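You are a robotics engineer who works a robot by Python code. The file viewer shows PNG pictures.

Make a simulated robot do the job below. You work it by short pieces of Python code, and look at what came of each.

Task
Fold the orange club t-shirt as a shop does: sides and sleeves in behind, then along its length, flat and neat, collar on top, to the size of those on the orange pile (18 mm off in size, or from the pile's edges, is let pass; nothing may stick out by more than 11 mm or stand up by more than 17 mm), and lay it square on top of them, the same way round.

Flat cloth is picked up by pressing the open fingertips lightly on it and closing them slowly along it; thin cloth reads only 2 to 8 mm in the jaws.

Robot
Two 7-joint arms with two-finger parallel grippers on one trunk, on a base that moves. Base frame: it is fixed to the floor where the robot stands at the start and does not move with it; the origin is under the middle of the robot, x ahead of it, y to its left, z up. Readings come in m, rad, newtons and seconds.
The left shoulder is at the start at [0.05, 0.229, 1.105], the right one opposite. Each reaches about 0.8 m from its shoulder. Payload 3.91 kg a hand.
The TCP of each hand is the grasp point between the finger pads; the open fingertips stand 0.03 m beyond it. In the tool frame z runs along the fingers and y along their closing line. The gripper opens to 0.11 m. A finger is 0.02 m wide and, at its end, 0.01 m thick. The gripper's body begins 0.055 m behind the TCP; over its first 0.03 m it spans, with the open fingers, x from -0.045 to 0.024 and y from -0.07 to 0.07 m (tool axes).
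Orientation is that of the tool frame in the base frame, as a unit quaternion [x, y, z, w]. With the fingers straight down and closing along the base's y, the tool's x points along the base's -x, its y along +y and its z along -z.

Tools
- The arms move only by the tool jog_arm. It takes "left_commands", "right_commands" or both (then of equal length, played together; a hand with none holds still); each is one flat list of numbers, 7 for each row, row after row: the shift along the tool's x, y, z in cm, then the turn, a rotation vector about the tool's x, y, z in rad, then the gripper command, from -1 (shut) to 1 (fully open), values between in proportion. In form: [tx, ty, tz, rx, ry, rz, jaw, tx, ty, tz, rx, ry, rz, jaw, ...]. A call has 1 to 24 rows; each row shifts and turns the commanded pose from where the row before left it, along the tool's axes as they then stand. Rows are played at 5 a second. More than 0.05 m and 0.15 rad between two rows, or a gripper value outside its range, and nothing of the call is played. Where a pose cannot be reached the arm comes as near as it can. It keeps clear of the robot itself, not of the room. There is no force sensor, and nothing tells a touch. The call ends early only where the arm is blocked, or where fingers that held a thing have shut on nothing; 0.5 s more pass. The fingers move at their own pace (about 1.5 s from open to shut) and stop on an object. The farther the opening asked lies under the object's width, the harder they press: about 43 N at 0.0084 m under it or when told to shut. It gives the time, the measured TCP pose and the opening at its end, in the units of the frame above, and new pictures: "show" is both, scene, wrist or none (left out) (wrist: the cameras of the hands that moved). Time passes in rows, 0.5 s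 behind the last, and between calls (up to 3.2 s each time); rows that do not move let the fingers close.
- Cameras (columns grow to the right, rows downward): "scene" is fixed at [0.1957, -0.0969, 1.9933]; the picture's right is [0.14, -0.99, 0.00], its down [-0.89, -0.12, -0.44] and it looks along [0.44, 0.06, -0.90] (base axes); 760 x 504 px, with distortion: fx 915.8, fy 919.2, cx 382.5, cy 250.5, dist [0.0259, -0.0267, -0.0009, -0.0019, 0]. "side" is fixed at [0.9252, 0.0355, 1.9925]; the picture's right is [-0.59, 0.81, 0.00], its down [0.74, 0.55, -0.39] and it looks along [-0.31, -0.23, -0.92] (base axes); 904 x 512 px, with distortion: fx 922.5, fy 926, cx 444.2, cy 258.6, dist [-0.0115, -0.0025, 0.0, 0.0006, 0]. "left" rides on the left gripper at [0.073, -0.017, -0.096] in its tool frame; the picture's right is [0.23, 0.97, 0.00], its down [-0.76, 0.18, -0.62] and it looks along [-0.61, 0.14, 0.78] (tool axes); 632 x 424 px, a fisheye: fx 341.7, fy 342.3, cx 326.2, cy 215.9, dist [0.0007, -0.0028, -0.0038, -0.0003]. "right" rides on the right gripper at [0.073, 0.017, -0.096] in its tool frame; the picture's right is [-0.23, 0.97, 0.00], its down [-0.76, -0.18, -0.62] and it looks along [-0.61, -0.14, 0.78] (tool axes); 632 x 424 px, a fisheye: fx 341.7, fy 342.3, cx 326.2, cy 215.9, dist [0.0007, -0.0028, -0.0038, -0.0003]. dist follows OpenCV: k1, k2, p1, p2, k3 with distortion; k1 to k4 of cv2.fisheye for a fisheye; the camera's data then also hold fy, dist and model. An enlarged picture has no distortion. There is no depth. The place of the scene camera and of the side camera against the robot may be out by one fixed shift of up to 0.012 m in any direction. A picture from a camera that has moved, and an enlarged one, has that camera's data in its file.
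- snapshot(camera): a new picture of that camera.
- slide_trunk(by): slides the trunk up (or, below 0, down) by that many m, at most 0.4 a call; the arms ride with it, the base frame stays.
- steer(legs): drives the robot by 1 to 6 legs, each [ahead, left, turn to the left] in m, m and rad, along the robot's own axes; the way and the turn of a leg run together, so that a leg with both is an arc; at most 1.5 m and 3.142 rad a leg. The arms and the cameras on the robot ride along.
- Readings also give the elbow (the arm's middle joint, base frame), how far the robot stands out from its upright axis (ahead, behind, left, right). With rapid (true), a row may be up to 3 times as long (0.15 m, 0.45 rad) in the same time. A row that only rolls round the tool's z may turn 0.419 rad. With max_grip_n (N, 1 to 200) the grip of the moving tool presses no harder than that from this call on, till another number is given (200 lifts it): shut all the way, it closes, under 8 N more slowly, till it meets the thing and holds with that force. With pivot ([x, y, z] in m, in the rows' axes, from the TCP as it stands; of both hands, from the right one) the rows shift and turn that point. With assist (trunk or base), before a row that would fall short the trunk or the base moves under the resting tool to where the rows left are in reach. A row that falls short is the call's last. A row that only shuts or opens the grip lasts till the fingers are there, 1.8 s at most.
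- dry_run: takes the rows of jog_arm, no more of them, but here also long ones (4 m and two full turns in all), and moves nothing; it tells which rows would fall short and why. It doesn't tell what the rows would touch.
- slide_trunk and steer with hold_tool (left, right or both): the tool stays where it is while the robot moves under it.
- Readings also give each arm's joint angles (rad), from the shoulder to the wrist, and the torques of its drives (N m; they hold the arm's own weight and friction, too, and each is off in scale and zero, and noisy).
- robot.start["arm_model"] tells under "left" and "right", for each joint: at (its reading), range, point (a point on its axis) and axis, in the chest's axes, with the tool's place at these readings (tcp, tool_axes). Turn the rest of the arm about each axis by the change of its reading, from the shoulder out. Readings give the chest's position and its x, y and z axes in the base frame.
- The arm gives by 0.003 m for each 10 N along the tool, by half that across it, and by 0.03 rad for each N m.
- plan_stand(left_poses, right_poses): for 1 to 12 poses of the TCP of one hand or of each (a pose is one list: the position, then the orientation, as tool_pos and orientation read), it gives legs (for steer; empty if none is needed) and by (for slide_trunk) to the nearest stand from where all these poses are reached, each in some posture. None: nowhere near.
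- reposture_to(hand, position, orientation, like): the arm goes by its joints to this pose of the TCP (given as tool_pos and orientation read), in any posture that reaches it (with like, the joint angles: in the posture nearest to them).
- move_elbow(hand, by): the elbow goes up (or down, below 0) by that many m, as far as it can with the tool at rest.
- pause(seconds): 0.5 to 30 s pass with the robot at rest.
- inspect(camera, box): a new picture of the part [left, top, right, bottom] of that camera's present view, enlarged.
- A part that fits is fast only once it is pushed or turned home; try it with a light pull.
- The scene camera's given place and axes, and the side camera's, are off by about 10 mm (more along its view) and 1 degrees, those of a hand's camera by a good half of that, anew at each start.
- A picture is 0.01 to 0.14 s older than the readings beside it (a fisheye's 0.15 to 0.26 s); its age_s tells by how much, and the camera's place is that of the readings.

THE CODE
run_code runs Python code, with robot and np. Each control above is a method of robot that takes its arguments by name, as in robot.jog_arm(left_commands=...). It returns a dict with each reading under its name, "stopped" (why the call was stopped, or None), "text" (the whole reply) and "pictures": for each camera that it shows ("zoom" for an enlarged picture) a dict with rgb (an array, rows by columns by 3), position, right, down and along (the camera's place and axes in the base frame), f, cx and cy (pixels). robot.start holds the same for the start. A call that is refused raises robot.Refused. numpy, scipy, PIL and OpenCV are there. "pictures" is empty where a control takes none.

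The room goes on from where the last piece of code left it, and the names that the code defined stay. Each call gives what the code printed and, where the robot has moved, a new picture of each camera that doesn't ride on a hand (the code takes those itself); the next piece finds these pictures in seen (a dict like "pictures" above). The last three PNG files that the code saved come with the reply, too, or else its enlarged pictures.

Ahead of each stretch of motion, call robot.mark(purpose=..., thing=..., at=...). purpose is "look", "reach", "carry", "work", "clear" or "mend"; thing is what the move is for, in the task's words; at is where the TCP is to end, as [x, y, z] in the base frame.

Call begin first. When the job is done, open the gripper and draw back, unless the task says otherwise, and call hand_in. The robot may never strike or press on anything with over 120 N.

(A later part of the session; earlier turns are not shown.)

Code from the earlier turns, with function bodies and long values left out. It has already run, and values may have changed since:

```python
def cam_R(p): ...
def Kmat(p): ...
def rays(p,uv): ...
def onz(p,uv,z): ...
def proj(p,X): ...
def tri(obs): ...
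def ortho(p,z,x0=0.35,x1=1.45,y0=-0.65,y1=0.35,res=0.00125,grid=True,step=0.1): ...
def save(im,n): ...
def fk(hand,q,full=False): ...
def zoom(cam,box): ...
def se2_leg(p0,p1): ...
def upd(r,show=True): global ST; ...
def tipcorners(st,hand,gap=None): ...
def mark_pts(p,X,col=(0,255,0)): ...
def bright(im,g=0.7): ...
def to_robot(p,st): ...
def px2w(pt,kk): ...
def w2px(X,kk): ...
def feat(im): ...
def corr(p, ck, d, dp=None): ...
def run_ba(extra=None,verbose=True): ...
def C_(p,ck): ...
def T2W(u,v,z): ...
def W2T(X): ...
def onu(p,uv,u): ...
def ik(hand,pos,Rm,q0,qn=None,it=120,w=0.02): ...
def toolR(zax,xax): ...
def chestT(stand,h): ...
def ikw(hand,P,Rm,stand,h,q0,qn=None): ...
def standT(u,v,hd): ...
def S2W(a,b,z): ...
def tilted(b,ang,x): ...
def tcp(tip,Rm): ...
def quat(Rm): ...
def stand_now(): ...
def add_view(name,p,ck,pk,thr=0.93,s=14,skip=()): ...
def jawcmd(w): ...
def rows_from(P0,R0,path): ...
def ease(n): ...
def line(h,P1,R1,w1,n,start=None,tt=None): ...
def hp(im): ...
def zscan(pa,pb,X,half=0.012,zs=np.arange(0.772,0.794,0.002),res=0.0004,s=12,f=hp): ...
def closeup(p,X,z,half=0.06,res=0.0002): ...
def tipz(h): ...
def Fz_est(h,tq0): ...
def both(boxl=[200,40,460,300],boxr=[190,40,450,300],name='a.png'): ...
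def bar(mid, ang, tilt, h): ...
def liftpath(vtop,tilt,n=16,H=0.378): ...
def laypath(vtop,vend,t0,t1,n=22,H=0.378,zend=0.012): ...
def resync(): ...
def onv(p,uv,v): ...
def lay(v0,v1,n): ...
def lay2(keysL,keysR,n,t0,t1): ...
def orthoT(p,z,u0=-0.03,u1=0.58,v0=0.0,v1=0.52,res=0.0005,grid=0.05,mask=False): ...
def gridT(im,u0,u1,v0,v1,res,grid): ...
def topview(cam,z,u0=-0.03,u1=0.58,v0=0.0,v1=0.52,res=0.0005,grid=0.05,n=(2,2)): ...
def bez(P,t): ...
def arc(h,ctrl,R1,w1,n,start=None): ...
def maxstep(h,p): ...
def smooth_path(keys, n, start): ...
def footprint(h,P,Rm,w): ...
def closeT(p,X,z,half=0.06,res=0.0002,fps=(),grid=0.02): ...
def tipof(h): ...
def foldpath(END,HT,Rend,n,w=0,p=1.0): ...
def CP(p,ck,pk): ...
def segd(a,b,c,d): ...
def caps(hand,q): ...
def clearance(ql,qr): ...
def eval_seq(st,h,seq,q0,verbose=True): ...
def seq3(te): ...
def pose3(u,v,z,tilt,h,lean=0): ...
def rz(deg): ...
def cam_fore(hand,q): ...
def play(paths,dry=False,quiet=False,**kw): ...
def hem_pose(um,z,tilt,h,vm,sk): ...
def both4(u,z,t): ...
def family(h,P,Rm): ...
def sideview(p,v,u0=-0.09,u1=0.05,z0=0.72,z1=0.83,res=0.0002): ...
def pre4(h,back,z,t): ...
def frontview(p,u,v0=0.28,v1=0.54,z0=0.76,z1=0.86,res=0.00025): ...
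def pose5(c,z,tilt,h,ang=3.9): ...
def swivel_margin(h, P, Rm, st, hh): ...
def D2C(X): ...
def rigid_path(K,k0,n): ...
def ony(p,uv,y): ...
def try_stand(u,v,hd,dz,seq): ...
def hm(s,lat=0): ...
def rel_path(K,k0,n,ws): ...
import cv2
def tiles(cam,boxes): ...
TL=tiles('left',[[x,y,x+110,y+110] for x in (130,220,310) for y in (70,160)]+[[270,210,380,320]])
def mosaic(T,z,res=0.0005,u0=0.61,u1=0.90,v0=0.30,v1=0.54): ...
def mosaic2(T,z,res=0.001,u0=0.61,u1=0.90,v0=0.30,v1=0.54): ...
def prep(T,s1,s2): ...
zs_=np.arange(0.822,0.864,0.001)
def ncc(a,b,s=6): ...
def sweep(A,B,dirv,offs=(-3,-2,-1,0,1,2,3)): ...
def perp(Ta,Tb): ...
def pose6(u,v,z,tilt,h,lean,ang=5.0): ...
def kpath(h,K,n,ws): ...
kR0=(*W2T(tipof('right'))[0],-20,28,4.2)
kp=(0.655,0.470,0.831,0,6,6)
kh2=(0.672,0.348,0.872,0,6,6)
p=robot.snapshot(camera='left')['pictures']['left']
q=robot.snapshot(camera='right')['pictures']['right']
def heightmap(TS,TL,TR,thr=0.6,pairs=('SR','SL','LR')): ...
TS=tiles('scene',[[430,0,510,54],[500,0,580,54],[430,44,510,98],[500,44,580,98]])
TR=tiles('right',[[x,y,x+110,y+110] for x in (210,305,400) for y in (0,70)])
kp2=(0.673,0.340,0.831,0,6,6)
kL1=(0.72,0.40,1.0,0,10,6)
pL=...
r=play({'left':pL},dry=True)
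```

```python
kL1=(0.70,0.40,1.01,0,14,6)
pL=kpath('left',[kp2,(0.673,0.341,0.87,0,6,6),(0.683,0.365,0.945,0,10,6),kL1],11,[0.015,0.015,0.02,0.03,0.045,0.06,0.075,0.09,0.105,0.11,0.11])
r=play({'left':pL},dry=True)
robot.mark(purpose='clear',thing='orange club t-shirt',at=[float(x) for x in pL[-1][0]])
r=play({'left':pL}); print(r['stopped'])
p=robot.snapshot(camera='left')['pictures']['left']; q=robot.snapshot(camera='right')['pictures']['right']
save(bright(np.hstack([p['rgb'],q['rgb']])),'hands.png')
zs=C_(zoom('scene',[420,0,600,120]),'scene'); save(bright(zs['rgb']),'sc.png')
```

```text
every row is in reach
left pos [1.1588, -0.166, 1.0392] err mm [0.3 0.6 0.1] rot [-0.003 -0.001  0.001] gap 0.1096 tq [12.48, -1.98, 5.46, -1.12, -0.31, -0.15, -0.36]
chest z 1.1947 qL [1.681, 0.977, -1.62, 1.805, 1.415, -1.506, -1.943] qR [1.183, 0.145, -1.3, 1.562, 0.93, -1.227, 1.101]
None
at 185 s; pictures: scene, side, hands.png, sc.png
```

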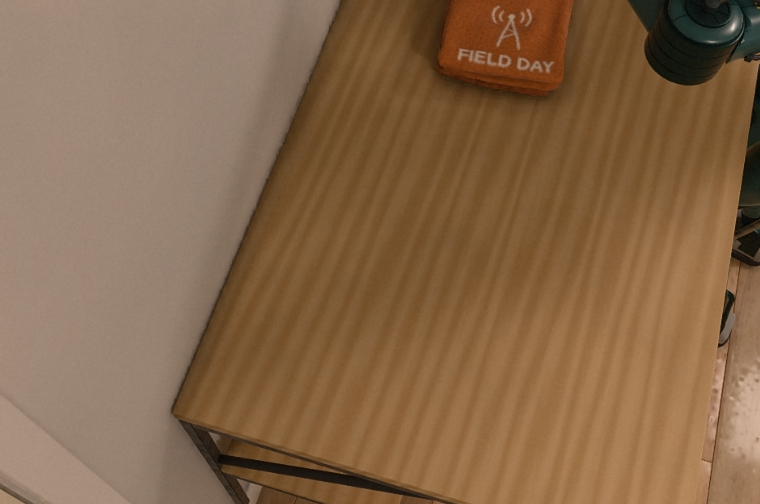

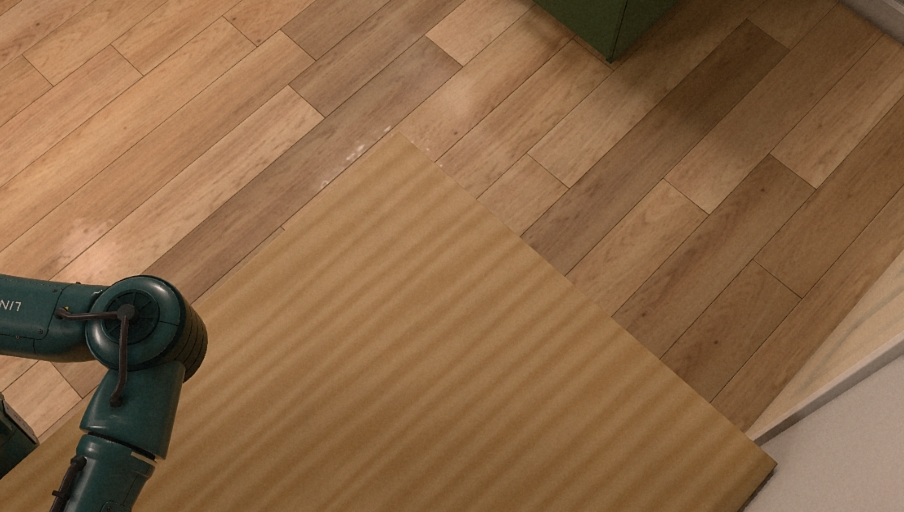

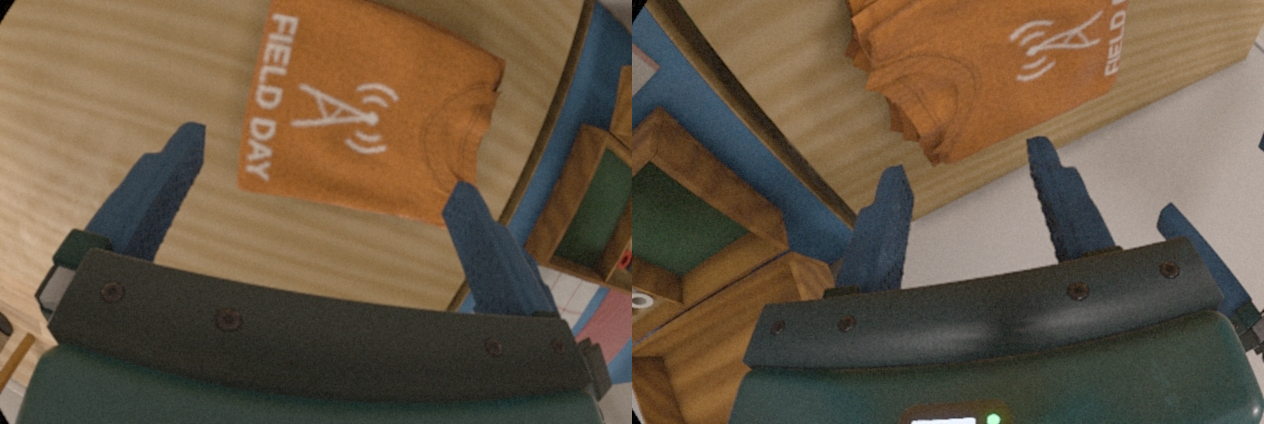

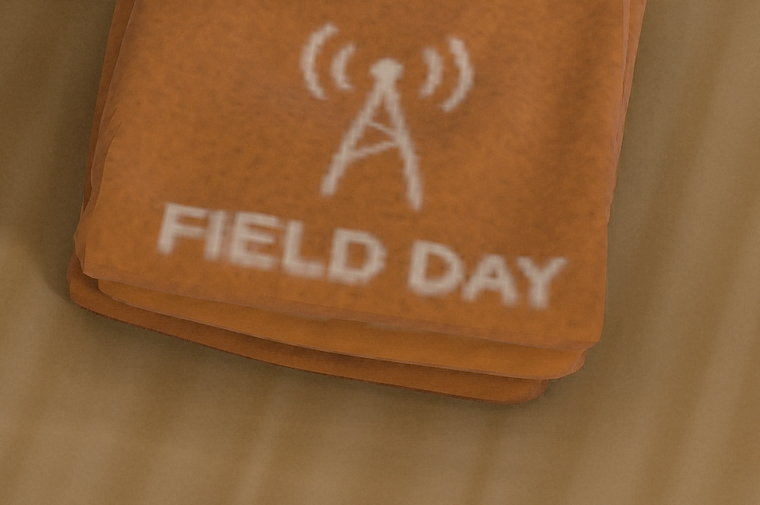

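```python
TS=tiles('scene',[[430,0,510,54],[500,0,580,54],[430,44,510,98],[500,44,580,98]])
TR=tiles('right',[[x,y,x+110,y+110] for x in (210,305,400) for y in (0,70)])
TL=tiles('left',[[x,y,x+110,y+120] for x in (230,320,405) for y in (0,110)])
H3=heightmap(TS,TL,TR,thr=0.62)
im=bright(mosaic(TL,0.835,u0=0.60,u1=0.92,v0=0.28,v1=0.56)[0].astype(np.uint8))
im=np.ascontiguousarray(im)
pile=np.array([(0.633,0.4935),(0.634,0.404),(0.650,0.314),(0.866,0.3205),(0.884,0.379),(0.872,0.485),(0.845,0.525)])
px=np.c_[(pile[:,0]-0.60)/0.0005,(0.56-pile[:,1])/0.0005].astype(np.int32)
im=gridT(im,0.60,0.92,0.28,0.56,0.0005,0.02); im=np.ascontiguousarray(im); cv2.polylines(im,[px],True,(255,255,255),1)
save(im,'o.png')
zl=zoom('left',[400,30,540,230]); zr=zoom('right',[200,0,370,175])
save(bright(np.hstack([zl['rgb'],zr['rgb']])),'c.png')
```

```text
parallax [-1.61 -0.94]
[0.032 0.042 0.068 0.078 0.057 0.035 0.027]
SR
      620  635  650  665  680  695  710  725  740  755  770  785  800  815  830  845  860  875
515   855    .    .  835  858    .    .    .    .    .    .    .    .    .    .    .    .    .
500   864  853    .    .    .    .    .    .    .    .    .    .    .    .    .    .    .    .
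485     .    .    .    .    .    .    .    .    .    .    .    .    .    .    .    .    .    .
470     .    .  844  843    .    .  845    .    .    .    .    .    .    .    .    .    .    .
455     .    .  844  843    .    .    .    .  839  839    .    .    .    .    .    .    .    .
440     .    .  845  845    .  847    .  839  837  836  836    .    .    .    .    .    .    .
425     .  842  843  844  845  846  840  837  836  835  835    .    .    .    .    .    .    .
410     .  842  842  843  845  846    .  838  837  837    .    .    .    .    .    .    .    .
395     .    .  842  843  845  846    .  839  838  838  837  835    .    .    .    .    .    .
380     .    .  842  842    .  845  845  842  839  837  836  835    .    .    .    .    .    .
365     .    .    .    .    .    .    .    .    .    .  835  834    .    .    .    .    .    .
350     .    .    .    .    .    .    .    .    .  836    .  834    .    .    .    .    .    .
335     .    .    .    .    .    .    .    .    .    .    .    .    .    .    .    .    .    .
320     .    .    .    .    .    .    .    .    .    .    .    .    .    .    .    .    .    .
parallax [-0.66  0.13]
[0.029 0.062 0.096 0.111 0.121 0.109 0.073]
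SL
      620  635  650  665  680  695  710  725  740  755  770  785  800  815  830  845  860  875
515     .    .    .    .    .    .  831    .    .    .    .    .    .    .    .    .    .    .
500     .    .    .    .    .    .    .    .    .    .    .    .    .    .    .    .    .    .
485     .    .    .    .    .    .    .    .    .    .    .    .    .    .    .    .    .    .
470     .    .  839  838  836  838  839    .    .  831    .    .    .    .    .    .    .    .
455     .    .  839  838  838  840  839  834  831  829  827    .    .    .    .    .    .    .
440     .    .  839  839  839  841    .  833  830  826  825    .    .    .    .    .    .    .
425     .  836  838  838  839  840  838  831  828  826  825  823    .    .    .    .    .    .
410     .  837  837  838  838  840  838  834  828  827  826  824    .    .    .    .    .    .
395     .    .  837  838  838  840  839  835  832  830  826  826    .    .    .    .    .    .
380     .    .  837  837  838  838  839  836  834  832  826  825    .    .    .    .    .    .
365     .    .  837  836  835    .    .    .    .    .    .    .    .    .    .    .    .    .
350     .    .  836  836  834  833    .    .    .    .    .    .    .    .    .    .    .    .
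335     .    .  835  838  837  837    .    .    .    .    .    .    .    .    .    .    .    .
320     .    .    .    .    .    .  837  836  836  832  831  831  844    .    .    .    .    .
parallax [-0.95 -1.07]
[0.029 0.032 0.032 0.032 0.04  0.05  0.067]
LR
      620  635  650  665  680  695  710  725  740  755  770  785  800  815  830  845  860  875
515     .    .    .    .    .    .  862  860    .    .    .    .    .    .    .    .    .    .
500     .    .    .    .    .    .    .    .    .    .    .    .    .    .    .    .    .  845
485     .    .    .    .    .    .    .    .    .    .    .    .    .    .    .    .    .  847
470     .    .  846  845    .    .    .    .    .    .    .    .    .    .    .    .    .    .
455   844    .  845  845    .    .    .    .  840    .    .    .    .    .    .    .    .    .
440     .    .    .  846    .    .    .    .  839  837    .    .    .    .    .    .    .    .
425   850    .  844  845  846  847  846  840  838  837    .    .    .    .    .    .    .    .
410   836    .  844  845  846  848    .    .  839  839    .    .    .    .    .    .    .    .
395     .    .  844  845    .  848  847    .  840  841  840    .    .    .  828    .    .    .
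380     .    .  843  844  845  847  847    .  841  840  839    .    .    .    .    .    .    .
365     .    .    .    .    .    .    .    .    .    .    .    .    .    .    .    .    .    .
350     .    .    .    .    .    .    .    .    .  839    .    .    .    .    .    .    .    .
335     .    .    .    .    .    .    .    .    .    .    .    .    .    .  842    .    .    .
320     .    .    .    .    .    .    .    .    .    .    .    .    .    .    .    .    .    .
at 185 s; pictures: o.png, c.png
```

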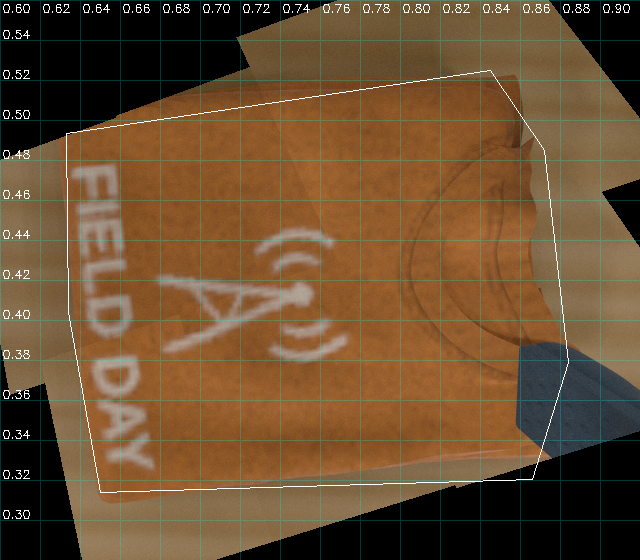

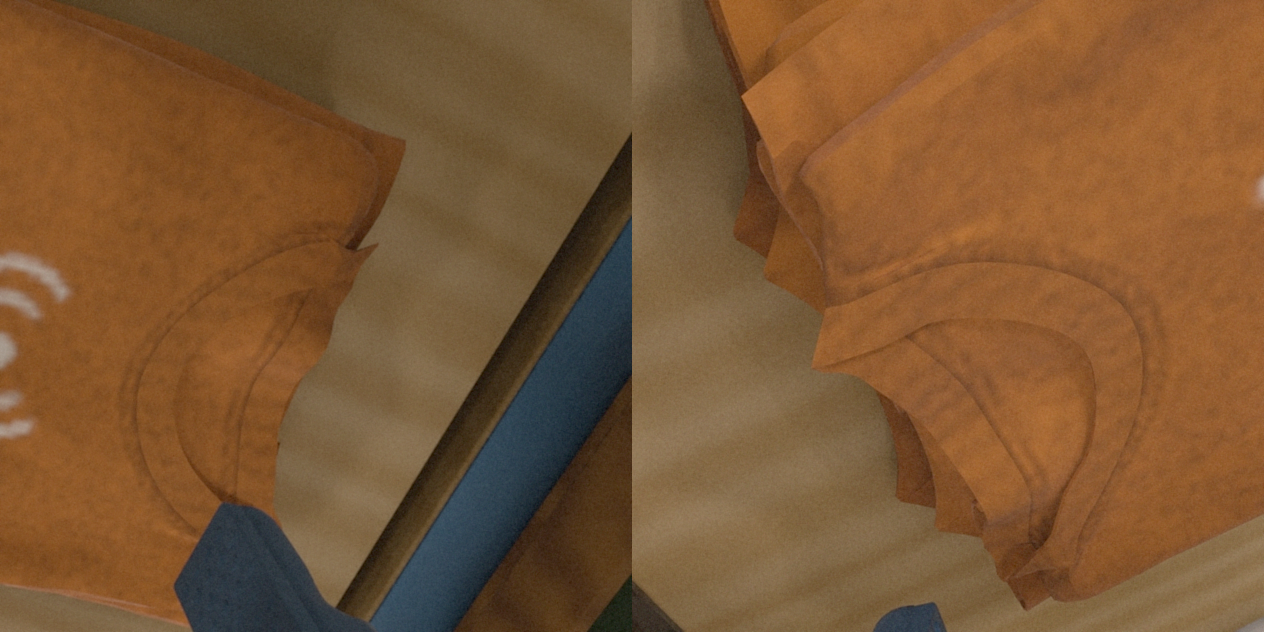

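```python
X,e=tri([(C_(zl,'left'),(377,244)),(C_(zr,'right'),(393,610))]); print('far collar tip',W2T(X),e)
pL=kpath('left',[kL1,(0.68,0.28,1.03,0,14,6)],8,0.11)
pR=kpath('right',[kR0,(0.885,0.25,1.02,-16,24,4.2)],8,[0.07,0.085,0.1]+[0.11]*5)
r=play({'left':pL,'right':pR},dry=True)
if 'every row' in r['text']:
    robot.mark(purpose='clear',thing='orange club t-shirt',at=[float(x) for x in pR[-1][0]])
    r=play({'left':pL,'right':pR}); print(r['stopped'])
    q=robot.snapshot(camera='right')['pictures']['right']
    zr=zoom('right',[220,0,520,240]); zs=C_(zoom('scene',[420,0,600,120]),'scene')
    save(bright(zr['rgb']),'r.png'); save(bright(zs['rgb']),'sc.png')
```

```text
far collar tip [[0.8582 0.489  0.849 ]] [0.0004560004621124614, 0.000456000462112314]
every row is in reach
left pos [1.1222, -0.2829, 1.0591] err mm [ 0.7 -0.4 -0. ] rot [ 0.002 -0.004 -0.001] gap 0.1096 tq [8.58, -3.36, 3.85, -2.5, -0.26, -0.34, -0.34]
right pos [1.3279, -0.3477, 1.0455] err mm [ 0.8 -0.8 -0.8] rot [ 0.002  0.002 -0.003] gap 0.1099 tq [12.36, -0.72, 6.11, 0.88, -0.16, 0.41, -0.01]
chest z 1.1934 qL [1.772, 1.201, -1.599, 2.285, 1.485, -1.611, -1.7] qR [1.269, 0.279, -1.215, 2.004, 1.072, -1.552, 1.311]
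None
at 187 s; pictures: scene, side, r.png, sc.png
```

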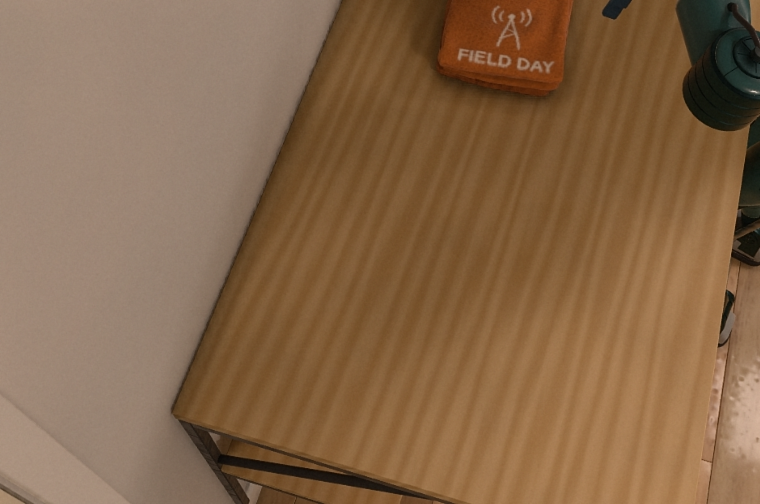

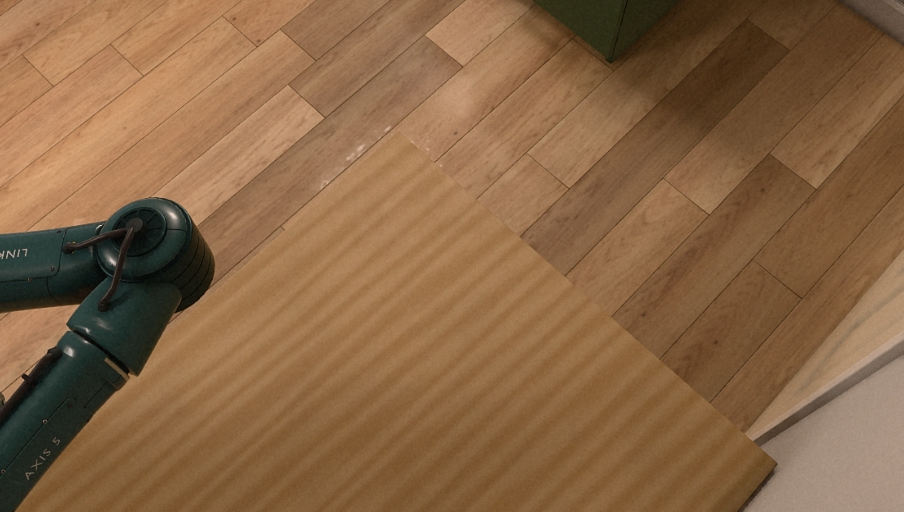

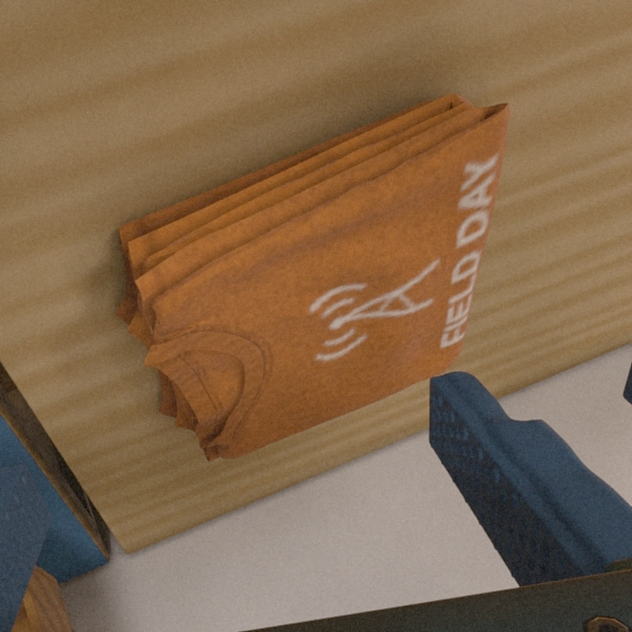

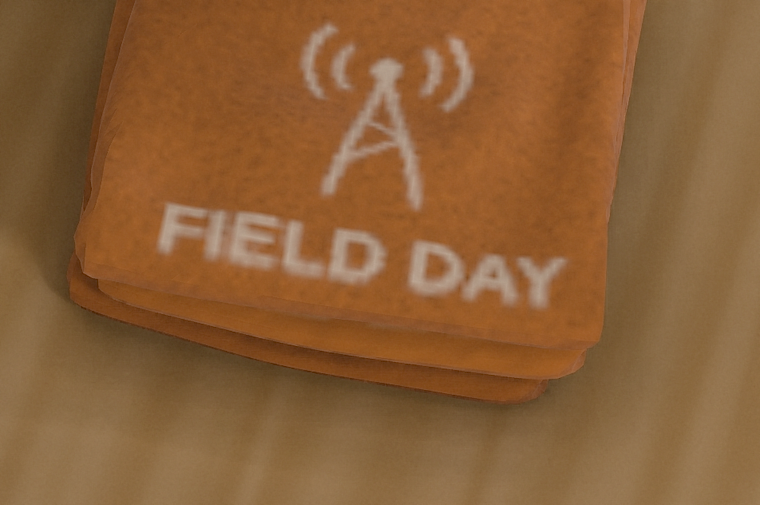

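Request:
hand_in()

```text
Handed in.
```

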